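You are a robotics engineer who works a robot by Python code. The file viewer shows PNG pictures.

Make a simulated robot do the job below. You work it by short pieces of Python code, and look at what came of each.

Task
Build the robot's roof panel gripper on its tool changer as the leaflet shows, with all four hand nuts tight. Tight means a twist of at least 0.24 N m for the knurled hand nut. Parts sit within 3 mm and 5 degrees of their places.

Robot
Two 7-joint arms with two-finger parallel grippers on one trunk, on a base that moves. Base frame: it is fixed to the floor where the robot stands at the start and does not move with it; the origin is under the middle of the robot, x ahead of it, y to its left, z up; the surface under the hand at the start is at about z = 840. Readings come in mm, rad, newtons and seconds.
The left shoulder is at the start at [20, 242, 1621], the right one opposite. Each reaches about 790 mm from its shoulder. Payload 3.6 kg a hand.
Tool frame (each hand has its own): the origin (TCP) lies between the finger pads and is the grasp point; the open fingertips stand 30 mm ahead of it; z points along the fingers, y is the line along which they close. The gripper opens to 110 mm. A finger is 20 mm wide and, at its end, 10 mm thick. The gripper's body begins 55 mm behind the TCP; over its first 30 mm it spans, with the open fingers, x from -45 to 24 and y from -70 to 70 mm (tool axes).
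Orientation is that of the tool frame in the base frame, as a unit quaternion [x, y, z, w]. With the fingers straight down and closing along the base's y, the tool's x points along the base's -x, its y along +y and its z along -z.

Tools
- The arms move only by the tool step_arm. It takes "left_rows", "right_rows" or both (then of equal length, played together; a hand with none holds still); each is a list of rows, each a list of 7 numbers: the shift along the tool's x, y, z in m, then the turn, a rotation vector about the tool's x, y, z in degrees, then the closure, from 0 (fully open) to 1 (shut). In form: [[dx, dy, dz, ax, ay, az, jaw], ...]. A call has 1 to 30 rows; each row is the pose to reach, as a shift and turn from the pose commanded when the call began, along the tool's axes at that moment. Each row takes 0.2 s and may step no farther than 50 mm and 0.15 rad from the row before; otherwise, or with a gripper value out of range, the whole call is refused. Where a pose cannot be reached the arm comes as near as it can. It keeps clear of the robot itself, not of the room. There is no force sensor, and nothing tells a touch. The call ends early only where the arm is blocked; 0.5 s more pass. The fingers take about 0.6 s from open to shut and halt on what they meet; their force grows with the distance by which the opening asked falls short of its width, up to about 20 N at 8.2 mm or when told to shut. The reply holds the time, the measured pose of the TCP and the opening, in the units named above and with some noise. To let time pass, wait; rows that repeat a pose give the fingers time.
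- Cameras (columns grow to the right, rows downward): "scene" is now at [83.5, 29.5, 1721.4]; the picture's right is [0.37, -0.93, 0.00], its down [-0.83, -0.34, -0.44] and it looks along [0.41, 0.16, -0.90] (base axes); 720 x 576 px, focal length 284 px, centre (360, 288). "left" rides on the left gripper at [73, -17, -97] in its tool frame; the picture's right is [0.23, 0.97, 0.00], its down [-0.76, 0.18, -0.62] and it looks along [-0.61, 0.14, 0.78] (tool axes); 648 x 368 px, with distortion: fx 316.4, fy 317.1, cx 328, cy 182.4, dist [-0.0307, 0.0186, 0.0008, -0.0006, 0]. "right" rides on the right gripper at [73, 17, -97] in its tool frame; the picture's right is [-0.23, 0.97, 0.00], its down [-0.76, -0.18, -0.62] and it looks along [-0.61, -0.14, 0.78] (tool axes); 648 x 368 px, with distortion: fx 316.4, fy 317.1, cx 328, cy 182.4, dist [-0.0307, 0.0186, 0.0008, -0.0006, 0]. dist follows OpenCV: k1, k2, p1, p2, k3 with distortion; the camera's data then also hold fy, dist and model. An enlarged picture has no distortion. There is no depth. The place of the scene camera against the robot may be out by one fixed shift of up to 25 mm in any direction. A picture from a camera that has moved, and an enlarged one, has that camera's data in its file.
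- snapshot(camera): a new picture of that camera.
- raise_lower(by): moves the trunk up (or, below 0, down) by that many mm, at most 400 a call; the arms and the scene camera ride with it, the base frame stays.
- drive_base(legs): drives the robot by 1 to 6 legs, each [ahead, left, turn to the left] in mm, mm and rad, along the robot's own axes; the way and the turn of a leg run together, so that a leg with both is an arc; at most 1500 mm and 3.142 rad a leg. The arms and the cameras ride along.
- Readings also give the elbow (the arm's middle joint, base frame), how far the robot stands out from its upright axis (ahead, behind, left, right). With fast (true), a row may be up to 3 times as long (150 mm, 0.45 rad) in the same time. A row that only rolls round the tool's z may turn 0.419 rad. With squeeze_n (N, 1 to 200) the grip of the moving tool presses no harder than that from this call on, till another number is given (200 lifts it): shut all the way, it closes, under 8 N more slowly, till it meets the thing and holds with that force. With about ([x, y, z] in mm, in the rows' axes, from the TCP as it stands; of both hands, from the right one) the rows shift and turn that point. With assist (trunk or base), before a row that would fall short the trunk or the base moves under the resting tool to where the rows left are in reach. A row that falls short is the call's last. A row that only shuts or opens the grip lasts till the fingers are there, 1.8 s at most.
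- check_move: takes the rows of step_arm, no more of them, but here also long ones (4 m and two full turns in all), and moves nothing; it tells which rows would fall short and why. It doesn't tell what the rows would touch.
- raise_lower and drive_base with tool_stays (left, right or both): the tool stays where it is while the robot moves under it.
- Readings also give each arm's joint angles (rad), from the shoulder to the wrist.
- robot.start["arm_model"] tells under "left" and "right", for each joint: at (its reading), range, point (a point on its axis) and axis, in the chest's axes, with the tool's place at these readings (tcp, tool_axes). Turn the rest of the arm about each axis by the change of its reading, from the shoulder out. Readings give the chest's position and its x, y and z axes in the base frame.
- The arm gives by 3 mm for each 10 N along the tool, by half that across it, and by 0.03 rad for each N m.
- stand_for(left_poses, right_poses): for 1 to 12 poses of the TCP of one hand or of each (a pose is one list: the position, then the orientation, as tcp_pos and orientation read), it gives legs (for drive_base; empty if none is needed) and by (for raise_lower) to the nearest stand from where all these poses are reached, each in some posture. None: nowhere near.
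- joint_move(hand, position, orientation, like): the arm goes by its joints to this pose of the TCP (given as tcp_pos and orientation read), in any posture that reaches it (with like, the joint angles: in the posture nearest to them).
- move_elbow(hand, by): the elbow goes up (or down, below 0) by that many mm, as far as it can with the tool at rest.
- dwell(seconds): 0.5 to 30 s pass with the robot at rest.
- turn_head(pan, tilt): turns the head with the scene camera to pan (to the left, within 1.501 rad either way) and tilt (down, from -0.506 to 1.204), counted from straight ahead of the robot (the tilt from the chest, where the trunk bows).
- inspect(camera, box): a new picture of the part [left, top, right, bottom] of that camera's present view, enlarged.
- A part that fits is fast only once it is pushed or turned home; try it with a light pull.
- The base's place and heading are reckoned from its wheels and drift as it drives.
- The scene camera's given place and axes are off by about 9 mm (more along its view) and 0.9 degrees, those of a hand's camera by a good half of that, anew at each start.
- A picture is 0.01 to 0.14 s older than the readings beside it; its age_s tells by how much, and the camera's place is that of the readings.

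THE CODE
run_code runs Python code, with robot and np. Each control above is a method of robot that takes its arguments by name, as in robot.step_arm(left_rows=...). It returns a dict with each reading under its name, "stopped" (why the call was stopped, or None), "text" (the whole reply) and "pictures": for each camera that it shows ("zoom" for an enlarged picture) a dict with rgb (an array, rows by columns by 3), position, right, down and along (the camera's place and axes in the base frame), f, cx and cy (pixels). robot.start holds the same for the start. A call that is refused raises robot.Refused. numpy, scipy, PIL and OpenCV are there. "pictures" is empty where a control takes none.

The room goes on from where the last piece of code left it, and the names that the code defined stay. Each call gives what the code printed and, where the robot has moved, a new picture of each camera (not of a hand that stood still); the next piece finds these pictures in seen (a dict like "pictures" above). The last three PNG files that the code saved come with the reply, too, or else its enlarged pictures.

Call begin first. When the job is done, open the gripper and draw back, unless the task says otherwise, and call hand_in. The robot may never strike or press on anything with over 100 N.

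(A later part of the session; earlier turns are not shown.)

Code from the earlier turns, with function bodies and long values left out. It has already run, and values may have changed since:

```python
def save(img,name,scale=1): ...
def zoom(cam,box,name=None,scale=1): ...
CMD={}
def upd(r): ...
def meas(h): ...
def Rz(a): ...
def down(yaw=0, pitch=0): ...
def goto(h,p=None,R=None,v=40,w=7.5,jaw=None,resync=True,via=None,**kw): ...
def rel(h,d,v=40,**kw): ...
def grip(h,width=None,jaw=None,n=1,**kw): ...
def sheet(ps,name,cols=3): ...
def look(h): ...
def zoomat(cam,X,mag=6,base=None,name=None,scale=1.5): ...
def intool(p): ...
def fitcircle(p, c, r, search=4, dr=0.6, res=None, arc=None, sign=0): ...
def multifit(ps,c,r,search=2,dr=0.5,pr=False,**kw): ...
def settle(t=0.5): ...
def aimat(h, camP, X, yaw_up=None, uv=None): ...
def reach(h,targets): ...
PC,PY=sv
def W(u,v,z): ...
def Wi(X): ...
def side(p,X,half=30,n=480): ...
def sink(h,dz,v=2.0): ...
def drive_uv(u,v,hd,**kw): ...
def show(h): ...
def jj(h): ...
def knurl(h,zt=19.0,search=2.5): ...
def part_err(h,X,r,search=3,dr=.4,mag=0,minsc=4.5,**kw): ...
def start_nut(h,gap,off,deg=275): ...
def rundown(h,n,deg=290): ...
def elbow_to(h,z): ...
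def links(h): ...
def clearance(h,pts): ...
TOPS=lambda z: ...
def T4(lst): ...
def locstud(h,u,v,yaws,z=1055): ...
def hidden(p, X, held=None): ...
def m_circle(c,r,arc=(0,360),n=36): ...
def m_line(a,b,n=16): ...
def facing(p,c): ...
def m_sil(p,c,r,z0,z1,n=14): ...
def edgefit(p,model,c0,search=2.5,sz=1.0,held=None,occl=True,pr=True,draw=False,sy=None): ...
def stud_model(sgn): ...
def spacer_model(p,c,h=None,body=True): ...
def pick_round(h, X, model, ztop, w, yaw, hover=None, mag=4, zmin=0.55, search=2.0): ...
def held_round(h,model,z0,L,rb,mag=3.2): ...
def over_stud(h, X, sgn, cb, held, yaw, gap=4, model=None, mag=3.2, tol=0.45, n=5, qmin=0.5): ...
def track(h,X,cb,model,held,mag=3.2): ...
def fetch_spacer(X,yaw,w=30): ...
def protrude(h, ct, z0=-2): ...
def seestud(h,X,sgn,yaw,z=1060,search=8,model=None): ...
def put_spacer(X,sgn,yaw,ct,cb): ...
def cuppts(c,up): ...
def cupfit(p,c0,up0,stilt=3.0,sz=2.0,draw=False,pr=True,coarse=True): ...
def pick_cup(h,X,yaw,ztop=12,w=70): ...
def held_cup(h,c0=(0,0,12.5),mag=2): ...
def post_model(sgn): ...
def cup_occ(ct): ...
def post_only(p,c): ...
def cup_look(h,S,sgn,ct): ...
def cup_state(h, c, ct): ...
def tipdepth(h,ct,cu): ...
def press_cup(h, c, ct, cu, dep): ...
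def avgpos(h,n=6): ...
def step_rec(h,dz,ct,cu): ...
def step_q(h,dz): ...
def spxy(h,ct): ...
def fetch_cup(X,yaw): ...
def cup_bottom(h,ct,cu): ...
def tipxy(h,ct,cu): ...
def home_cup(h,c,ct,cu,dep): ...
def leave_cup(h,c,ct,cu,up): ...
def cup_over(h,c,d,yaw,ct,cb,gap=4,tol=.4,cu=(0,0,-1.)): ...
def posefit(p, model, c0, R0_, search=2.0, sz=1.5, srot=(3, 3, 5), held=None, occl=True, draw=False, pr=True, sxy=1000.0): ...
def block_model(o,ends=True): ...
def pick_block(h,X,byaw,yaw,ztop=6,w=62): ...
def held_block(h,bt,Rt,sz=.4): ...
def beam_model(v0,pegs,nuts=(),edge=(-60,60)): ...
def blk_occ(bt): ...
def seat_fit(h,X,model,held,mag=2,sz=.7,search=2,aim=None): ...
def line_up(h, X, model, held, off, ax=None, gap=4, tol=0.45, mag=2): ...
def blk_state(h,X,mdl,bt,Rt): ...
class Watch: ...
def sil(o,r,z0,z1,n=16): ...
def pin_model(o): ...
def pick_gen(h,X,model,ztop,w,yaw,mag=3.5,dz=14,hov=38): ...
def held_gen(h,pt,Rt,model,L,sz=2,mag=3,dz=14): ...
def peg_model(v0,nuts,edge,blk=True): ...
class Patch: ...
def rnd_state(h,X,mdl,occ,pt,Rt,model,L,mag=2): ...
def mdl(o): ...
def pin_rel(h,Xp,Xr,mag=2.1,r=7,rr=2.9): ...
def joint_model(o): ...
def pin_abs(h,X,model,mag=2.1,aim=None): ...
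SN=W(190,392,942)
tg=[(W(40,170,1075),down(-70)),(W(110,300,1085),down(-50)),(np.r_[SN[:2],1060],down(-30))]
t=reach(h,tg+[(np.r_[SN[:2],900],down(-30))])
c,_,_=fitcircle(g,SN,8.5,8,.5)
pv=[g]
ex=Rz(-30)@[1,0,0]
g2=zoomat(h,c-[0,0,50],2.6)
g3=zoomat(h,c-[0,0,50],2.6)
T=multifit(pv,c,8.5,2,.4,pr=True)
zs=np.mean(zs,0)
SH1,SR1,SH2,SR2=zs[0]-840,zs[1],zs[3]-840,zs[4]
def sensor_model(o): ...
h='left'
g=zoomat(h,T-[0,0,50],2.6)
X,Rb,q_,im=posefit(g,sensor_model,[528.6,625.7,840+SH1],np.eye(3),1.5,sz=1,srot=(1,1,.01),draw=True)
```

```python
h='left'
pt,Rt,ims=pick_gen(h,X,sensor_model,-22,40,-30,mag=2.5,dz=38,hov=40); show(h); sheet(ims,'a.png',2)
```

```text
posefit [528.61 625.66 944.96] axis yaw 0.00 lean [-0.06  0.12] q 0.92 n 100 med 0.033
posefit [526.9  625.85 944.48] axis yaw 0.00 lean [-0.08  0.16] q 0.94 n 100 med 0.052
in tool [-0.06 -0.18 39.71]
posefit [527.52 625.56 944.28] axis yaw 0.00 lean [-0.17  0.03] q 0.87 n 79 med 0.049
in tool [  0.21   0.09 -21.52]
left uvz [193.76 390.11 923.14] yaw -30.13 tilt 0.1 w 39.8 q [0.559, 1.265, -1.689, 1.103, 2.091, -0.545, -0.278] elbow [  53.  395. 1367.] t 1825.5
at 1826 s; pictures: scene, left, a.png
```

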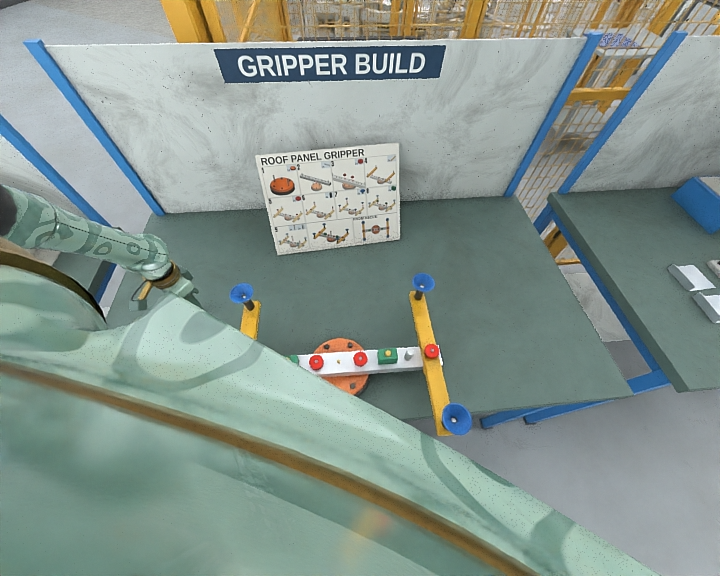

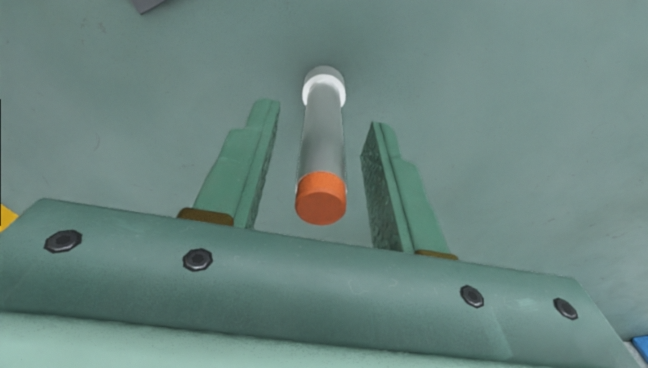

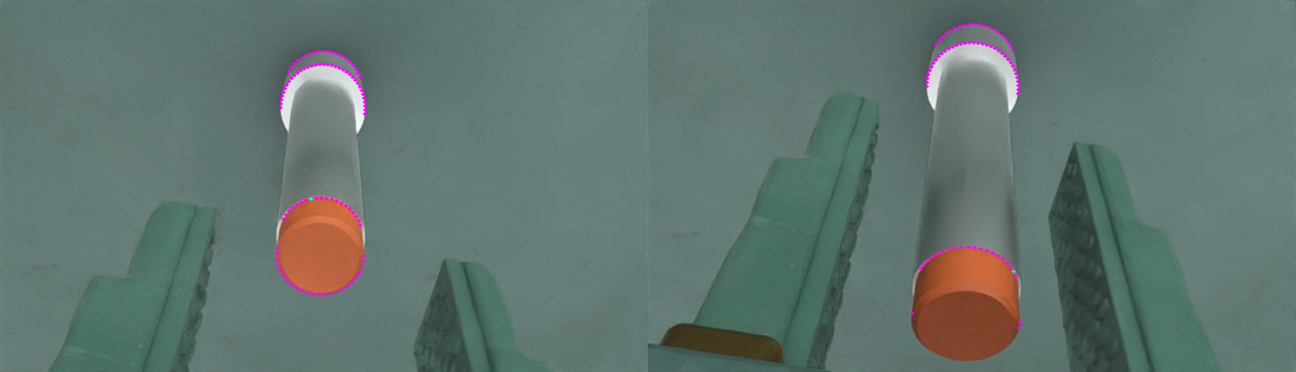

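```python
h='left'
grip(h,26); grip(h,jaw=1.0); settle(); z0=avgpos(h)[2]; print(z0)
rel(h,[0,0,15],v=4); rel(h,[0,0,40],v=12); settle()
pt,Rt,im1=held_gen(h,np.r_[pt[0],0,pt[2]],Rt,sensor_model,SH1,sz=1,mag=2.1,dz=36)
off=pt-Rt[:,2]*SH1; occ=[(off[0],off[1],12,off[2]-14,off[2]),(0,0,9,pt[2],off[2])]
X=W(-.3,0,922)
tg=[(np.r_[CMD[h][0][:2],1115],CMD[h][1]),(W(70,290,1115),down(-20)),(W(40,100,1115),down(-10)),(np.r_[X[:2],1090],down(PY))]
t=reach(h,tg+[(np.r_[X[:2],990],down(PY))]); print(t); assert t.startswith('every')
goto(h,np.r_[X[:2],1048],down(PY),resync=False,via=tg,v=30); settle(); show(h)
pt,Rt,im2=held_gen(h,pt,Rt,sensor_model,SH1,sz=1,mag=2.1,dz=36); off=pt-Rt[:,2]*SH1
sheet([im1,im2],'a.png',2)
```

```text
922.8004989467287
posefit [  0.48   0.07 -22.01] axis yaw 149.86 lean [0.23 0.14] q 0.86 n 100 med 0.044
   bottom [ 0.06 -0.19 82.32] w 17.5
every row is in reach
left uvz [   0.12   -1.08 1048.84] yaw 5.50 tilt 0.3 w 17.5 q [0.864, 0.808, -1.634, 2.164, 1.325, -1.665, 2.531] elbow [ 104.  263. 1311.] t 1837.3
posefit [  0.58  -0.01 -21.97] axis yaw 149.86 lean [0.25 0.07] q 0.80 n 100 med 0.049
   bottom [ 0.12 -0.13 82.36] w 17.5
at 1837 s; pictures: scene, left, a.png
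```

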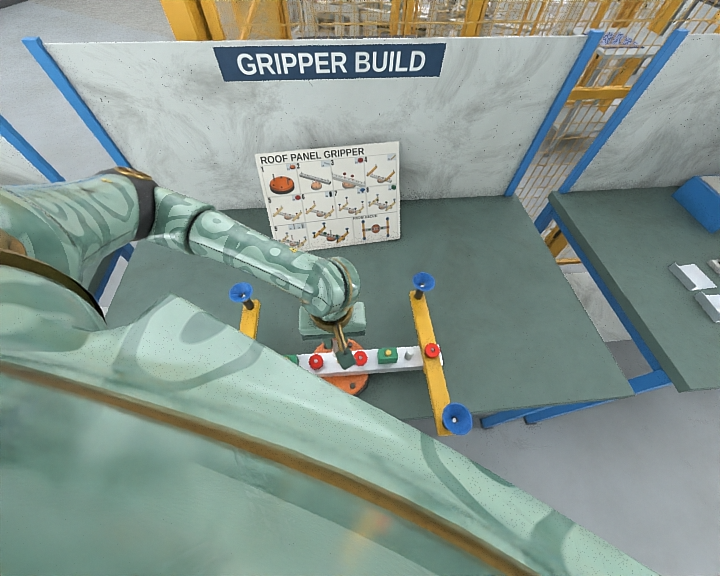

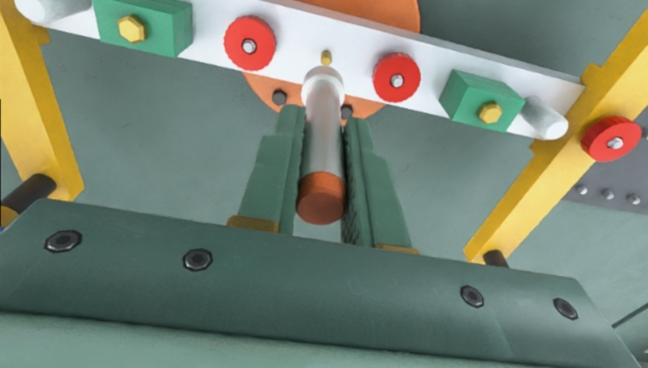

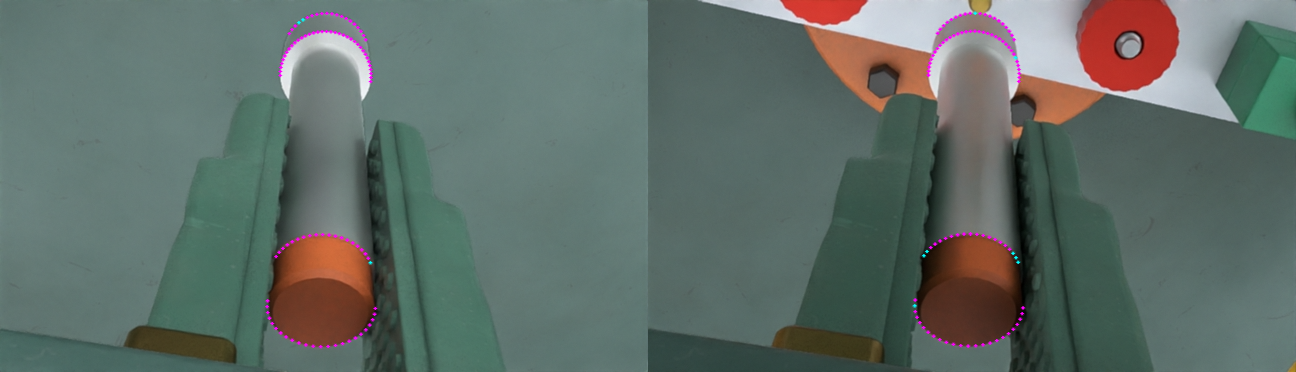

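```python
h='left'
mdl=beam_model(0,[0],['studL','studR'],(-60,60))
X,Rb,g,im0=seat_fit(h,X,mdl,occ,2.8,sz=.7,search=2.5)
a,r_,sc=fitcircle(g,X,2.8,1.5,0); print('peg off model',Rz(-PY)@(a-X),sc)
X,e,im=line_up(h,X,mdl,occ,off,None,gap=4,mag=2.6); show(h); sheet([im0,im],'a.png',2)
```

```text
posefit [369.95 218.43 923.57] axis yaw 5.17 lean [-0.16  0.27] q 0.73 n 101 med 0.054
peg off model [ 0.04 -0.06  0.  ] 8.015894227586497
posefit [370.13 218.49 922.8 ] axis yaw 5.00 lean [0.02 1.17] q 0.61 n 100 med 0.071
posefit [370.71 217.24 920.93] axis yaw 4.99 lean [-0.01  0.86] q 0.87 n 62 med 0.048
  err [ 0.02 -0.76 -4.84] tilt [ 0.09 -0.13] yaw err 0.00
posefit [370.72 217.28 921.02] axis yaw 5.06 lean [-0.1   0.72] q 0.83 n 63 med 0.052
  err [-0.08 -0.73 -4.86] tilt [ 0.1  -0.12] yaw err 0.00
posefit [370.34 217.68 921.29] axis yaw 4.97 lean [-0.16  0.97] q 0.90 n 62 med 0.040
  err [ 0.76  0.54 -4.22] tilt [ 0.17 -0.08] yaw err 0.00
posefit [370.16 217.45 921.87] axis yaw 5.02 lean [-0.15  0.78] q 0.82 n 62 med 0.041
  err [ 0.37 -0.16 -4.13] tilt [ 0.18 -0.07] yaw err 0.00
left uvz [  -1.46   -0.84 1008.04] yaw 5.50 tilt 0.3 w 17.5 q [0.787, 0.775, -1.644, 2.053, 1.215, -1.567, 2.459] elbow [  94.  260. 1292.] t 1842.6
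at 1843 s; pictures: scene, left, a.png
```

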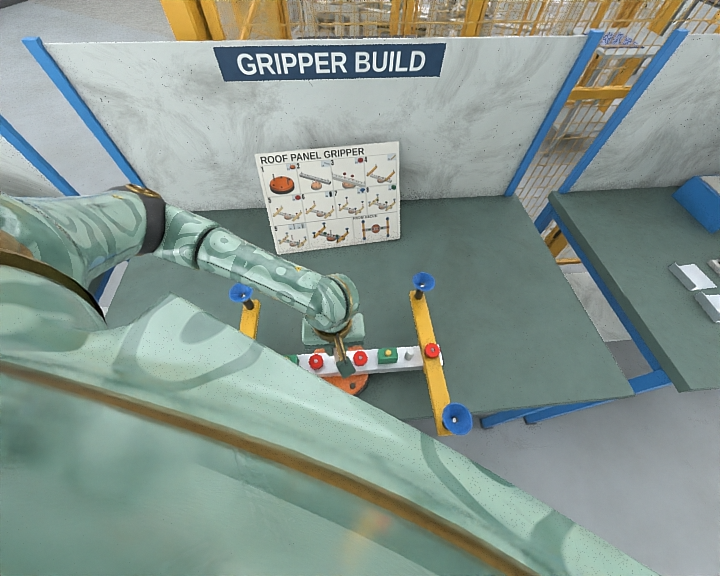

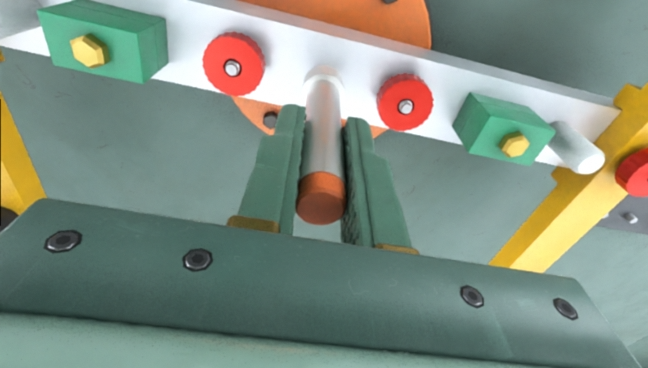

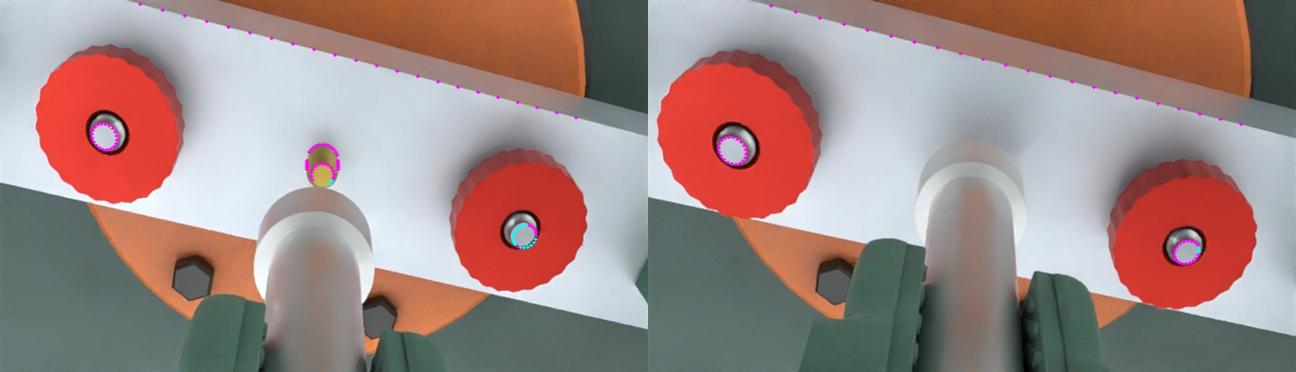

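```python
def sens_state(h,X,pt,Rt):
    X,Rb,g,im=seat_fit(h,X,mdl,occ,2.6,sz=1)
    g2=zoomat(h,meas(h)[0]+meas(h)[1]@[0,0,pt[2]+36],2.1); t=intool(g2); Tp,TR=g['T']
    pt,Rt,q_,im2=posefit(t,sensor_model,pt,Rt,1.2,sz=1,srot=(2,2,.01),occl=False,pr=False,draw=True)
    b=pt-Rt[:,2]*SH1; r=Rz(-PY)@(Tp+TR@b-X)+[0,0,12]
    print('   in hand',pt,'lean',np.degrees(Rt[:2,2]),'| over seat',r,'q %.2f'%q_)
    return pt,Rt,r,im
h='left'
sink(h,-e[2]+6,1.5); pt,Rt,r,im0=sens_state(h,X,pt,Rt)
assert r[2]<8.5 and np.linalg.norm(np.degrees(Rt[:2,2]))<1.5
sink(h,r[2]-1.5,1.2); pt,Rt,r,im1=sens_state(h,X,pt,Rt)
assert r[2]<3
w_=Watch(h,X+Rz(PY)@[0.4,52,8.75],2.9)
for dz in (.01,1.5,1.5,1.5,1): step_q(h,dz); w_()
sheet([im0,im1],'a.png',2)
```

```text
asked 10.1 got 9.7 cmd-meas [ 0.37  0.04 -0.43]
posefit [369.91 217.49 921.54] axis yaw 5.02 lean [-0.19  0.96] q 0.89 n 61 med 0.045
   in hand [  0.3    0.09 -21.73] lean [0.14 0.08] | over seat [-0.    0.31  6.05] q 0.75
asked 4.6 got 4.5 cmd-meas [ 0.17  1.44 -0.48]
posefit [370.59 217.75 921.3 ] axis yaw 5.06 lean [-0.23  0.65] q 0.92 n 60 med 0.037
   in hand [  0.35   0.06 -21.7 ] lean [0.29 0.07] | over seat [0.01 0.25 2.09] q 0.78
      mark moved [0. 0.] sc 14.8
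cmd z 993.6 meas [370.14 218.11 994.02] cmd-meas [ 0.23  0.63 -0.41]
      mark moved [-0.01  0.03] sc 14.5
cmd z 992.1 meas [370.33 218.67 993.24] cmd-meas [ 0.03  0.07 -1.13]
      mark moved [-0.42  0.76] sc 14.0
cmd z 990.6 meas [370.33 218.58 993.24] cmd-meas [ 0.03  0.16 -2.64]
      mark moved [-0.43  0.78] sc 13.6
cmd z 989.1 meas [370.33 218.59 993.2 ] cmd-meas [ 0.04  0.15 -4.09]
      mark moved [-0.43  0.78] sc 13.7
cmd z 988.1 meas [370.33 218.48 993.21] cmd-meas [ 0.04  0.26 -5.1 ]
      mark moved [-0.43  0.79] sc 13.9
at 1852 s; pictures: scene, left, a.png
```

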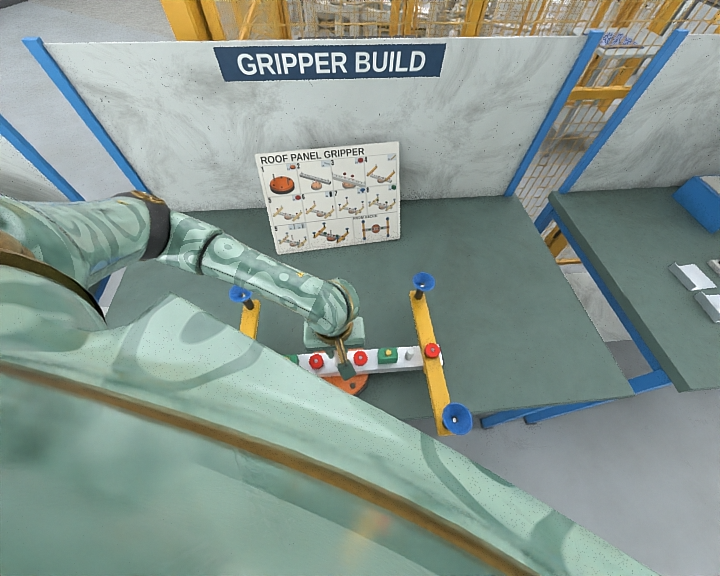

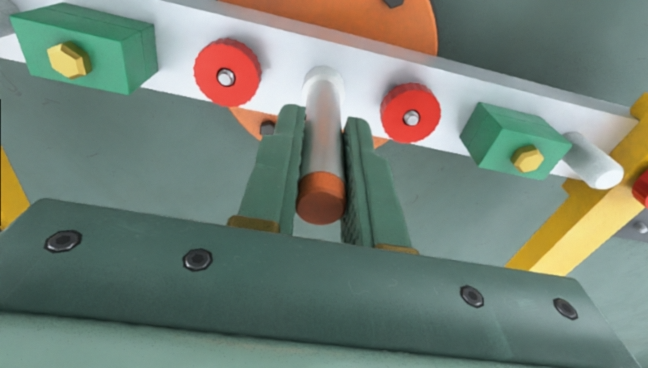

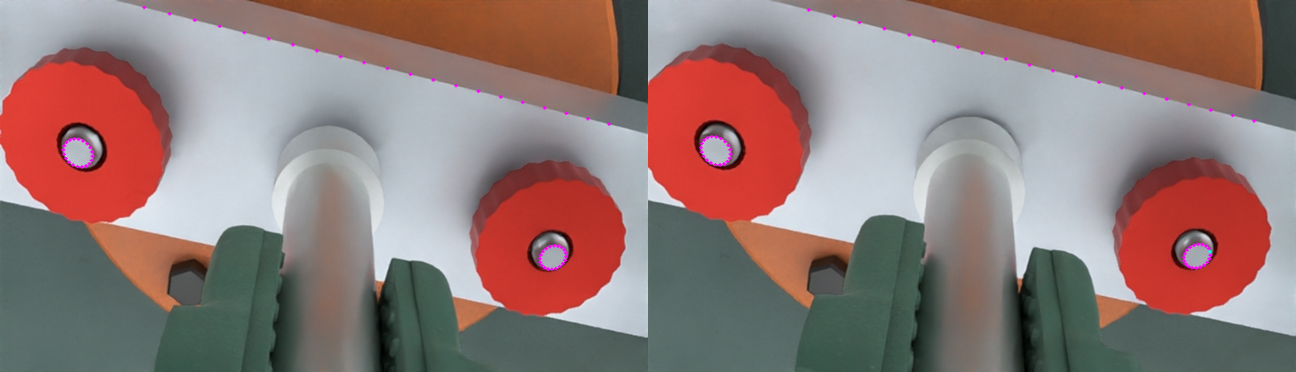

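```python
h='left'
m0=w_()
for dz in (-4.6,-1.5): step_q(h,dz); m=w_()
assert np.linalg.norm(m-m0)<.15,'not fast'
rel(h,[0,0,-1.6],v=1); settle(); m=w_(); assert np.linalg.norm(m-m0)<.15,'not fast'
pt,Rt,r,im0=sens_state(h,X,pt,Rt)
grip(h,44); settle(); pt,Rt,r,im1=sens_state(h,X,pt,Rt)
rel(h,[0,0,65],v=8); rel(h,[0,0,60],v=20); settle(); show(h)
save(im1,'a.png',1.5)
```

```text
mark moved [-0.43  0.79] sc 14.0
cmd z 992.7 meas [370.31 218.64 993.22] cmd-meas [ 0.06  0.1  -0.52]
      mark moved [-0.47  0.78] sc 13.9
cmd z 994.2 meas [370.34 218.64 993.21] cmd-meas [0.03 0.1  0.99]
      mark moved [-0.49  0.76] sc 14.4
      mark moved [-0.5   0.75] sc 13.9
posefit [370.36 218.39 922.07] axis yaw 5.02 lean [-0.12  0.83] q 0.89 n 61 med 0.043
   in hand [  0.45  -0.02 -21.8 ] lean [ 0.37 -0.01] | over seat [0.27 0.13 0.61] q 0.67
posefit [369.92 218.35 921.99] axis yaw 5.16 lean [-0.12  0.43] q 0.83 n 60 med 0.055
   in hand [ -1.19  -1.   -21.22] lean [ 0.23 -0.05] | over seat [0.37 0.2  0.31] q 0.73
left uvz [  -1.5    -0.23 1117.64] yaw 5.62 tilt 0.2 w 44.3 q [1.0, 0.853, -1.59, 2.337, 1.552, -1.826, 2.665] elbow [ 121.  262. 1339.] t 1863.0
at 1863 s; pictures: scene, left, a.png
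```

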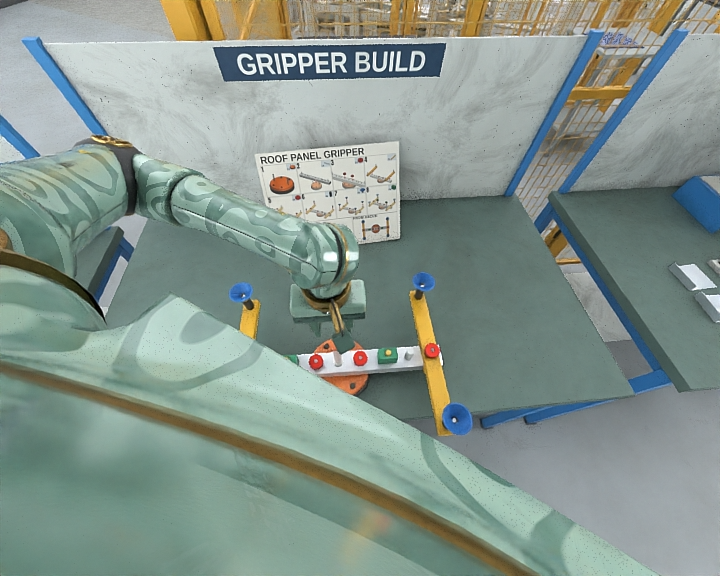

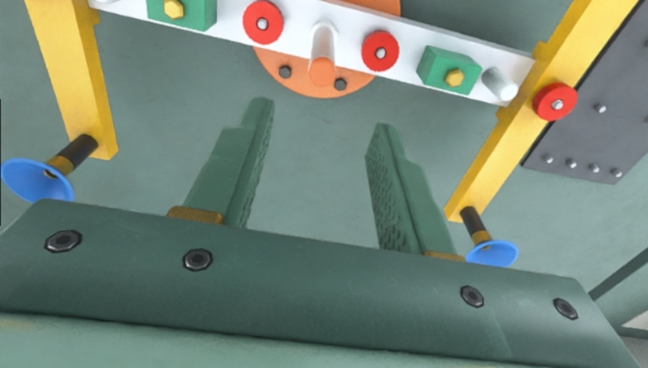

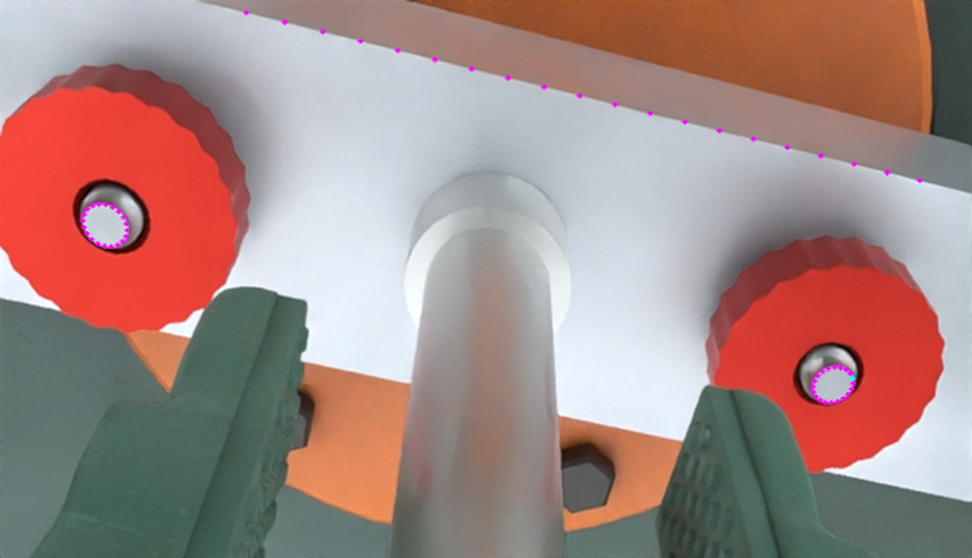

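```python
h='left'
goto(h,W(60,-20,1140),down(-40),resync=False); settle(); show(h)
drive_uv(-450,0,0,turn_first=True); show('left'); show('right')
upd(robot.turn_head(pan=0.0,tilt=0.95))
for hh,camP,Xs in (('left',W(-240,110,1020),W(0,110,915)),('right',W(-240,-110,1020),W(0,-110,915))):
    p,R,ang=aimat(hh,camP,Xs); print(hh,Wi(p),ang,reach(hh,[(p+[0,0,90],R),(p,R)]))
```

```text
left uvz [  58.9   -19.29 1139.74] yaw -39.88 tilt 0.1 w 44.3 q [1.089, 0.867, -1.503, 2.189, 1.705, -1.815, 1.686] elbow [ 127.  259. 1362.] t 1865.6
drive None [-73.9, 179.2, 0.079] [-69.3, 176.6, 1465.5]
left uvz [-127.88  184.63 1140.14] yaw -7.11 tilt 0.2 w 44.3 q [1.089, 0.871, -1.503, 2.189, 1.705, -1.813, 1.686] elbow [-220.  459. 1361.] t 1869.6
right uvz [ -99.99 -487.32 1187.04] yaw -2.64 tilt 0.2 w 43.8 q [0.564, 1.433, -0.74, 1.812, 1.932, -1.71, 0.984] elbow [-382. -550. 1422.] t 1869.6
left [-119.15  115.43 1000.19] [-0.21 43.65] every row is in reach
right [-119.11 -115.43 1000.4 ] [10.8  43.75] every row is in reach
at 1871 s; pictures: scene, right, left
```

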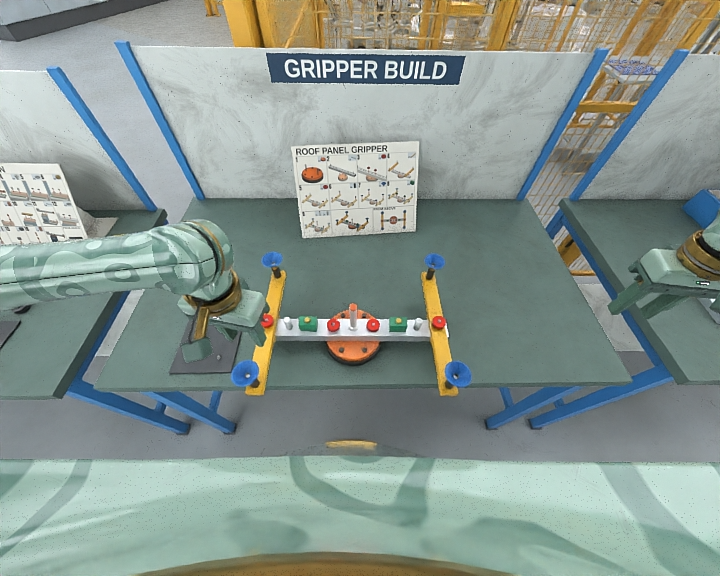

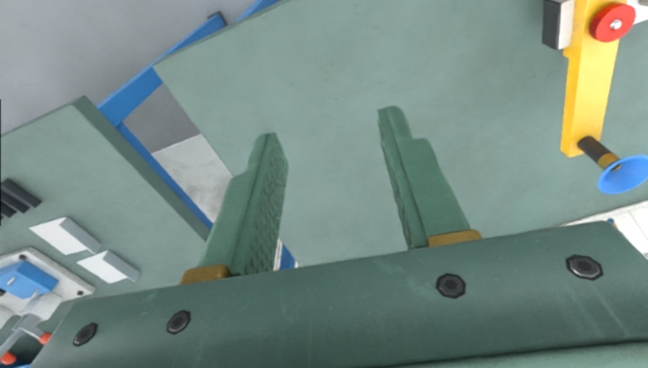

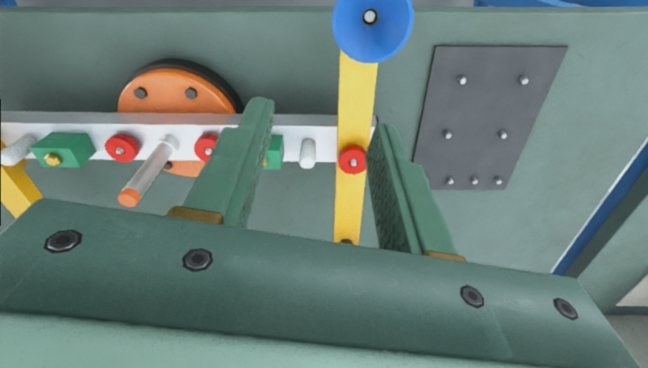

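```python
drive_uv(-640,-60,0); show('left')
h='left'
p,R,ang=aimat(h,W(-350,0,985),W(0,0,925)); print(Wi(p),ang)
t=reach(h,[(p+[-10,0,130],R),(p,R)]); print(t); assert t.startswith('every')
goto(h,p,R,via=[(p+[-10,0,130],R)]); grip(h,110); settle(); show(h)
g=look(h); save(g['rgb'][::-1,::-1],'a.png',2)
```

```text
drive None [-258.4, 95.1, 0.091] [-255.8, 98.0, 1465.9]
left uvz [-321.4   127.25 1140.24] yaw -6.65 tilt 0.2 w 44.3 q [1.089, 0.871, -1.503, 2.189, 1.705, -1.813, 1.686] elbow [-416.  397. 1359.] t 1874.0
[-227.95    6.14  994.67] [ 0.18 57.61]
every row is in reach
left uvz [-226.48    5.06  995.64] yaw 0.21 tilt 57.6 w 109.9 q [0.738, 0.387, -1.805, 1.592, 0.024, -1.456, 2.286] elbow [-420.  271. 1239.] t 1878.4
at 1878 s; pictures: scene, right, left, a.png
```

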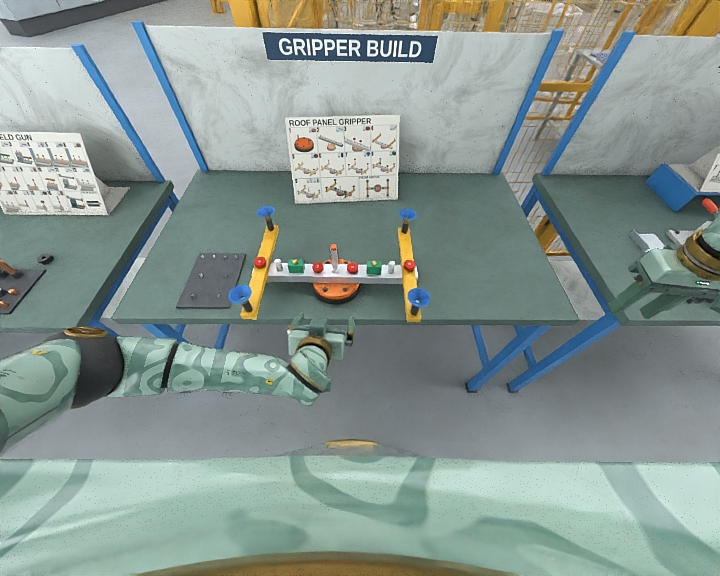

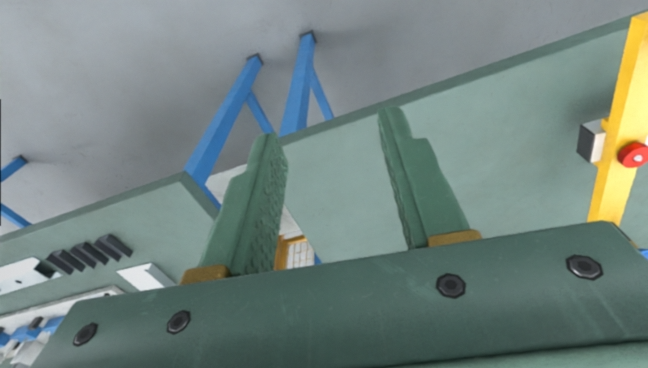

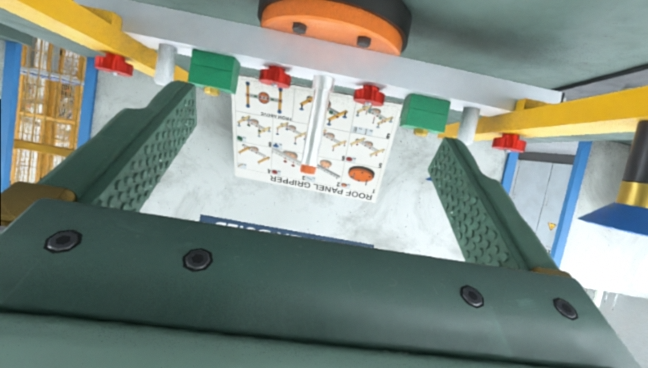

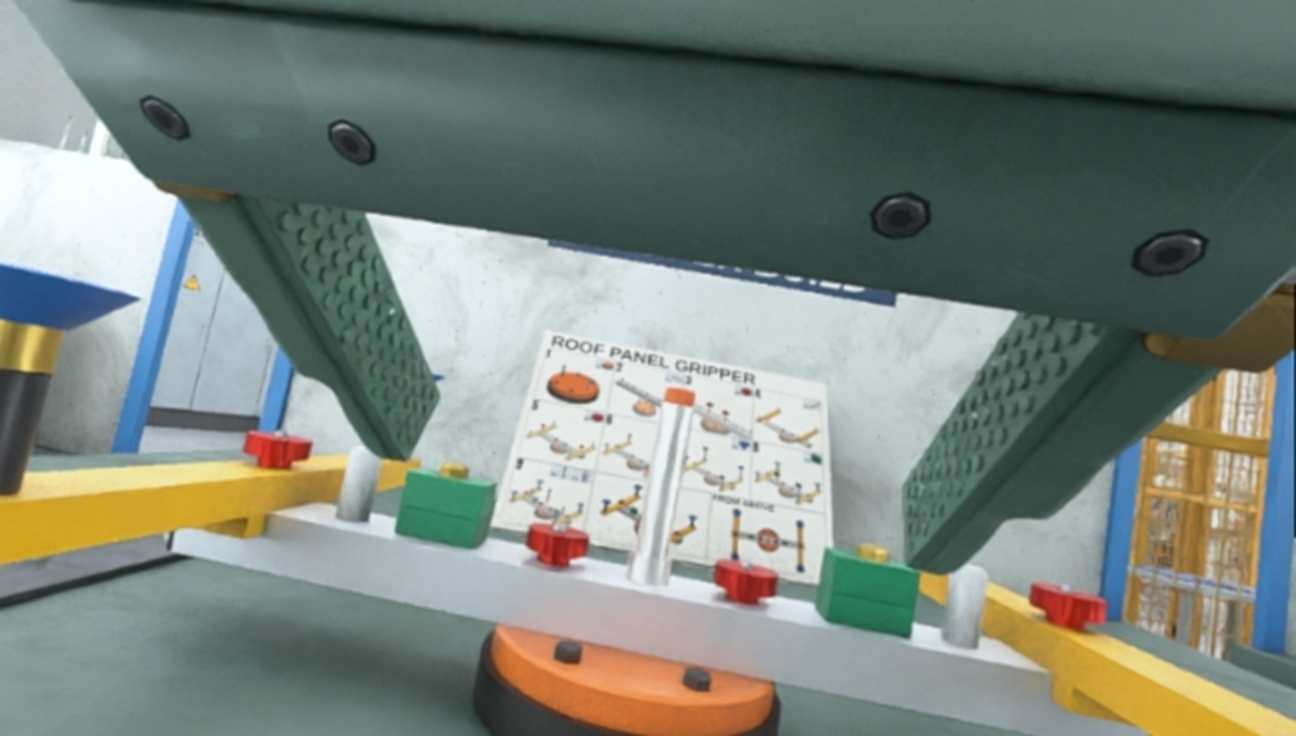

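```python
h='left'
ims=[]
for v in (195,110,25,-25,-110,-195):
    Xs=W(0,v,928); z=zoomat(h,Xs,5); ims.append(z['rgb'][::-1,::-1])
sheet(ims,'a.png',2)
grip(h,0.0 and 0 or 20); settle()
ims=[]
for u,v in ((155,220),(155,-220),(-155,220)):
    z=zoomat(h,W(u,v,965),5 if u>0 else 2.5); ims.append(z['rgb'][::-1,::-1])
p,R,ang=aimat(h,W(-360,-20,990),W(-155,-220,965)); print(Wi(p),ang,reach(h,[(p,R)]))
sheet(ims,'b.png',2)
```

```text
[-269.07  -99.82 1009.68] [-44.06  62.36] every row is in reach
at 1880 s; pictures: scene, left, a.png, b.png
```

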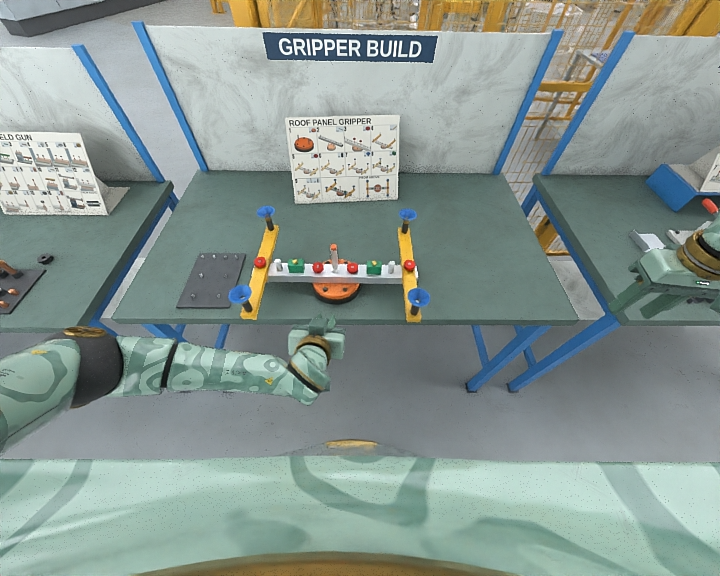

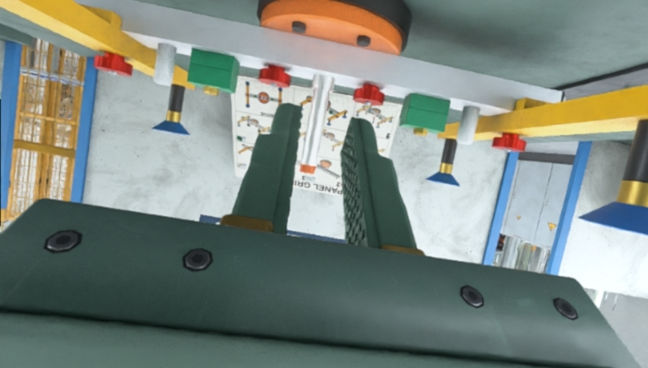

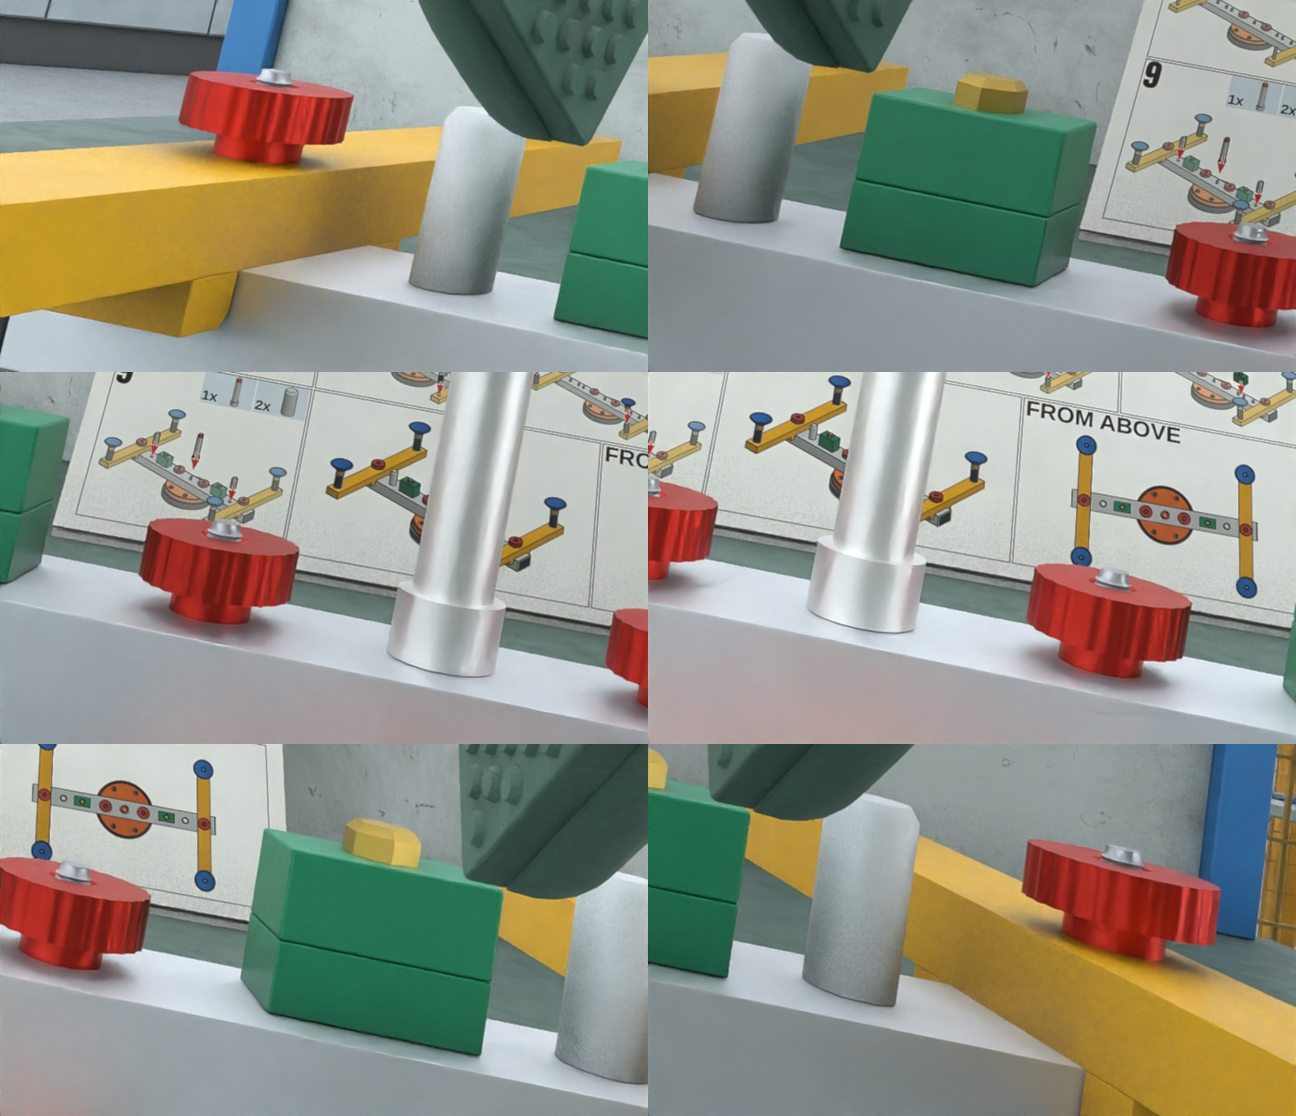

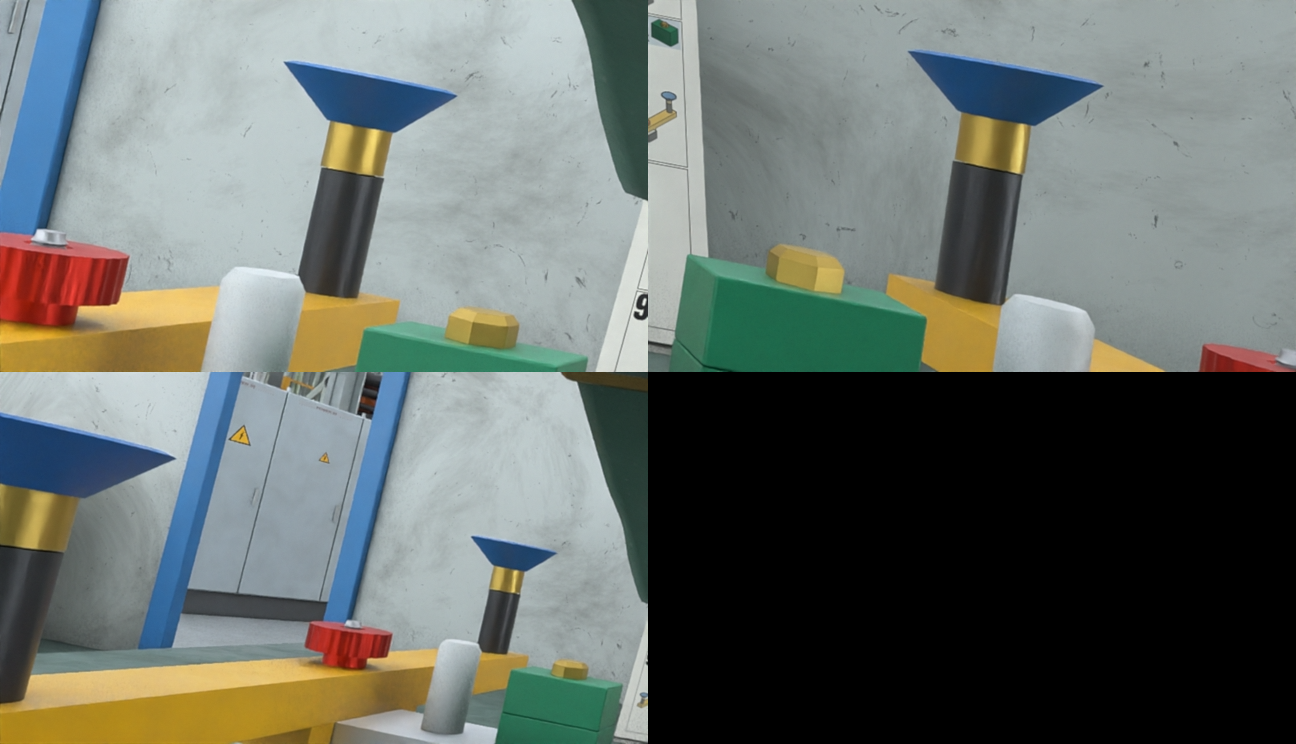

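```python
h='left'
goto(h,p,R,resync=False,via=[(CMD[h][0]+[-50,0,20],None)],v=25); grip(h,80); settle()
z=zoomat(h,W(-155,-220,965),3); save(z['rgb'][::-1,::-1],'a.png')
tg=[(CMD[h][0]+[-30,0,110],CMD[h][1]),(W(-330,260,1150),down(0))]
t=reach(h,tg); print(t); assert t.startswith('every')
goto(h,*tg[1],resync=False,via=tg[:1]); grip('left',jaw=0.0); grip('right',jaw=0.0); settle(2); show('left'); show('right')
z=zoom('scene',[210,170,450,362]); save(z['rgb'],'b.png',1.5)
```

```text
every row is in reach
left uvz [-329.8   257.68 1149.64] yaw 0.11 tilt 0.3 w 110.0 q [1.677, 1.244, -2.157, 2.213, 1.669, -1.367, 1.319] elbow [-492.  469. 1464.] t 1891.6
right uvz [-286.18 -543.57 1187.84] yaw -1.95 tilt 0.1 w 109.9 q [0.567, 1.431, -0.74, 1.813, 1.934, -1.714, 0.988] elbow [-565. -611. 1425.] t 1891.6
at 1892 s; pictures: scene, right, left, a.png, b.png
```

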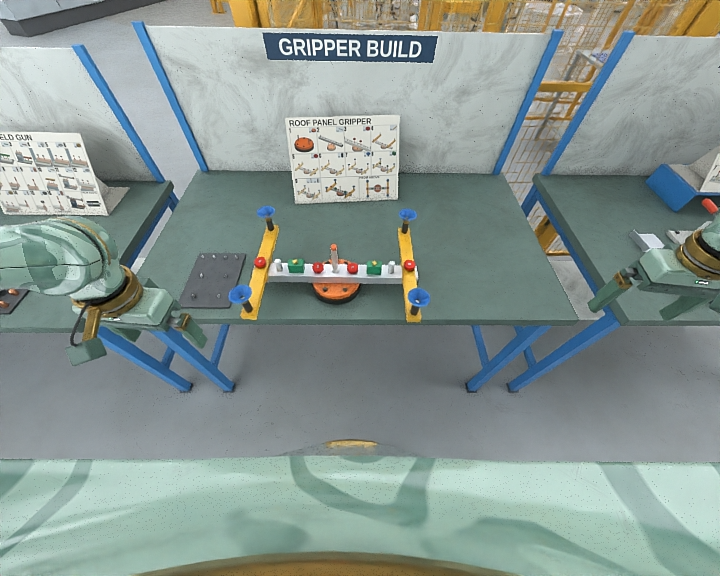

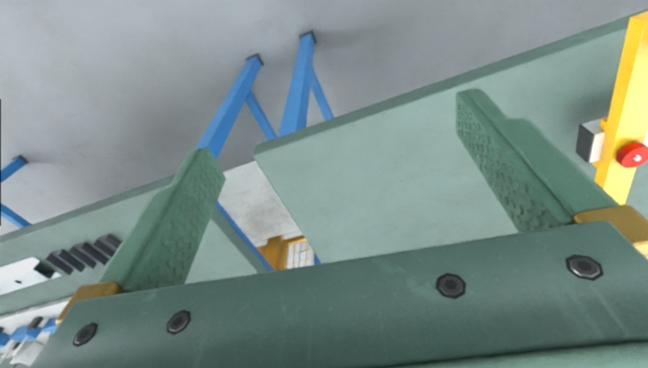

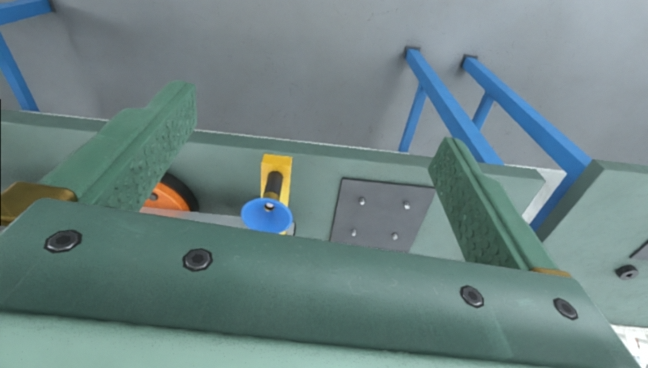

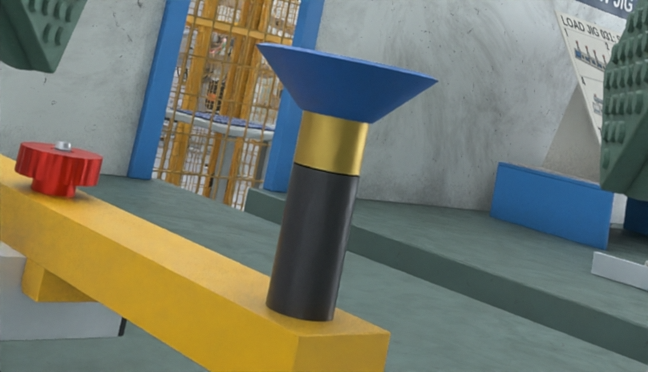

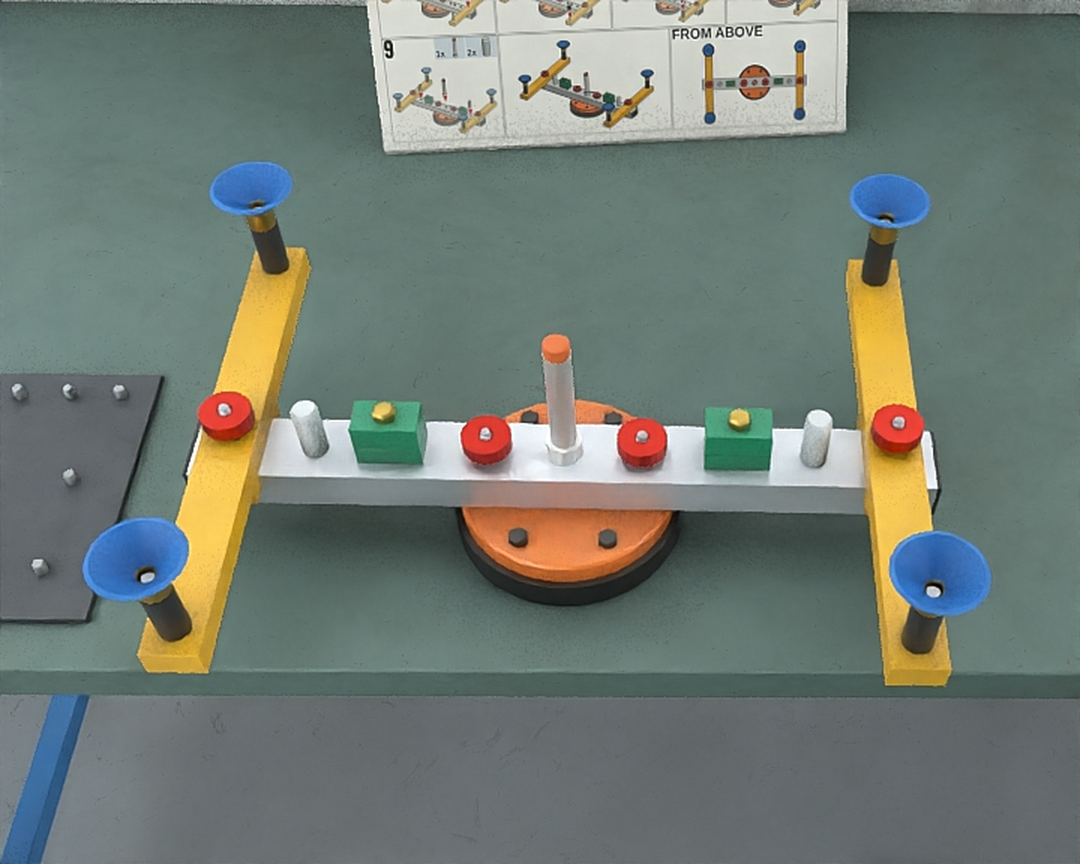

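Request:
hand_in()

```text
Handed in.
```

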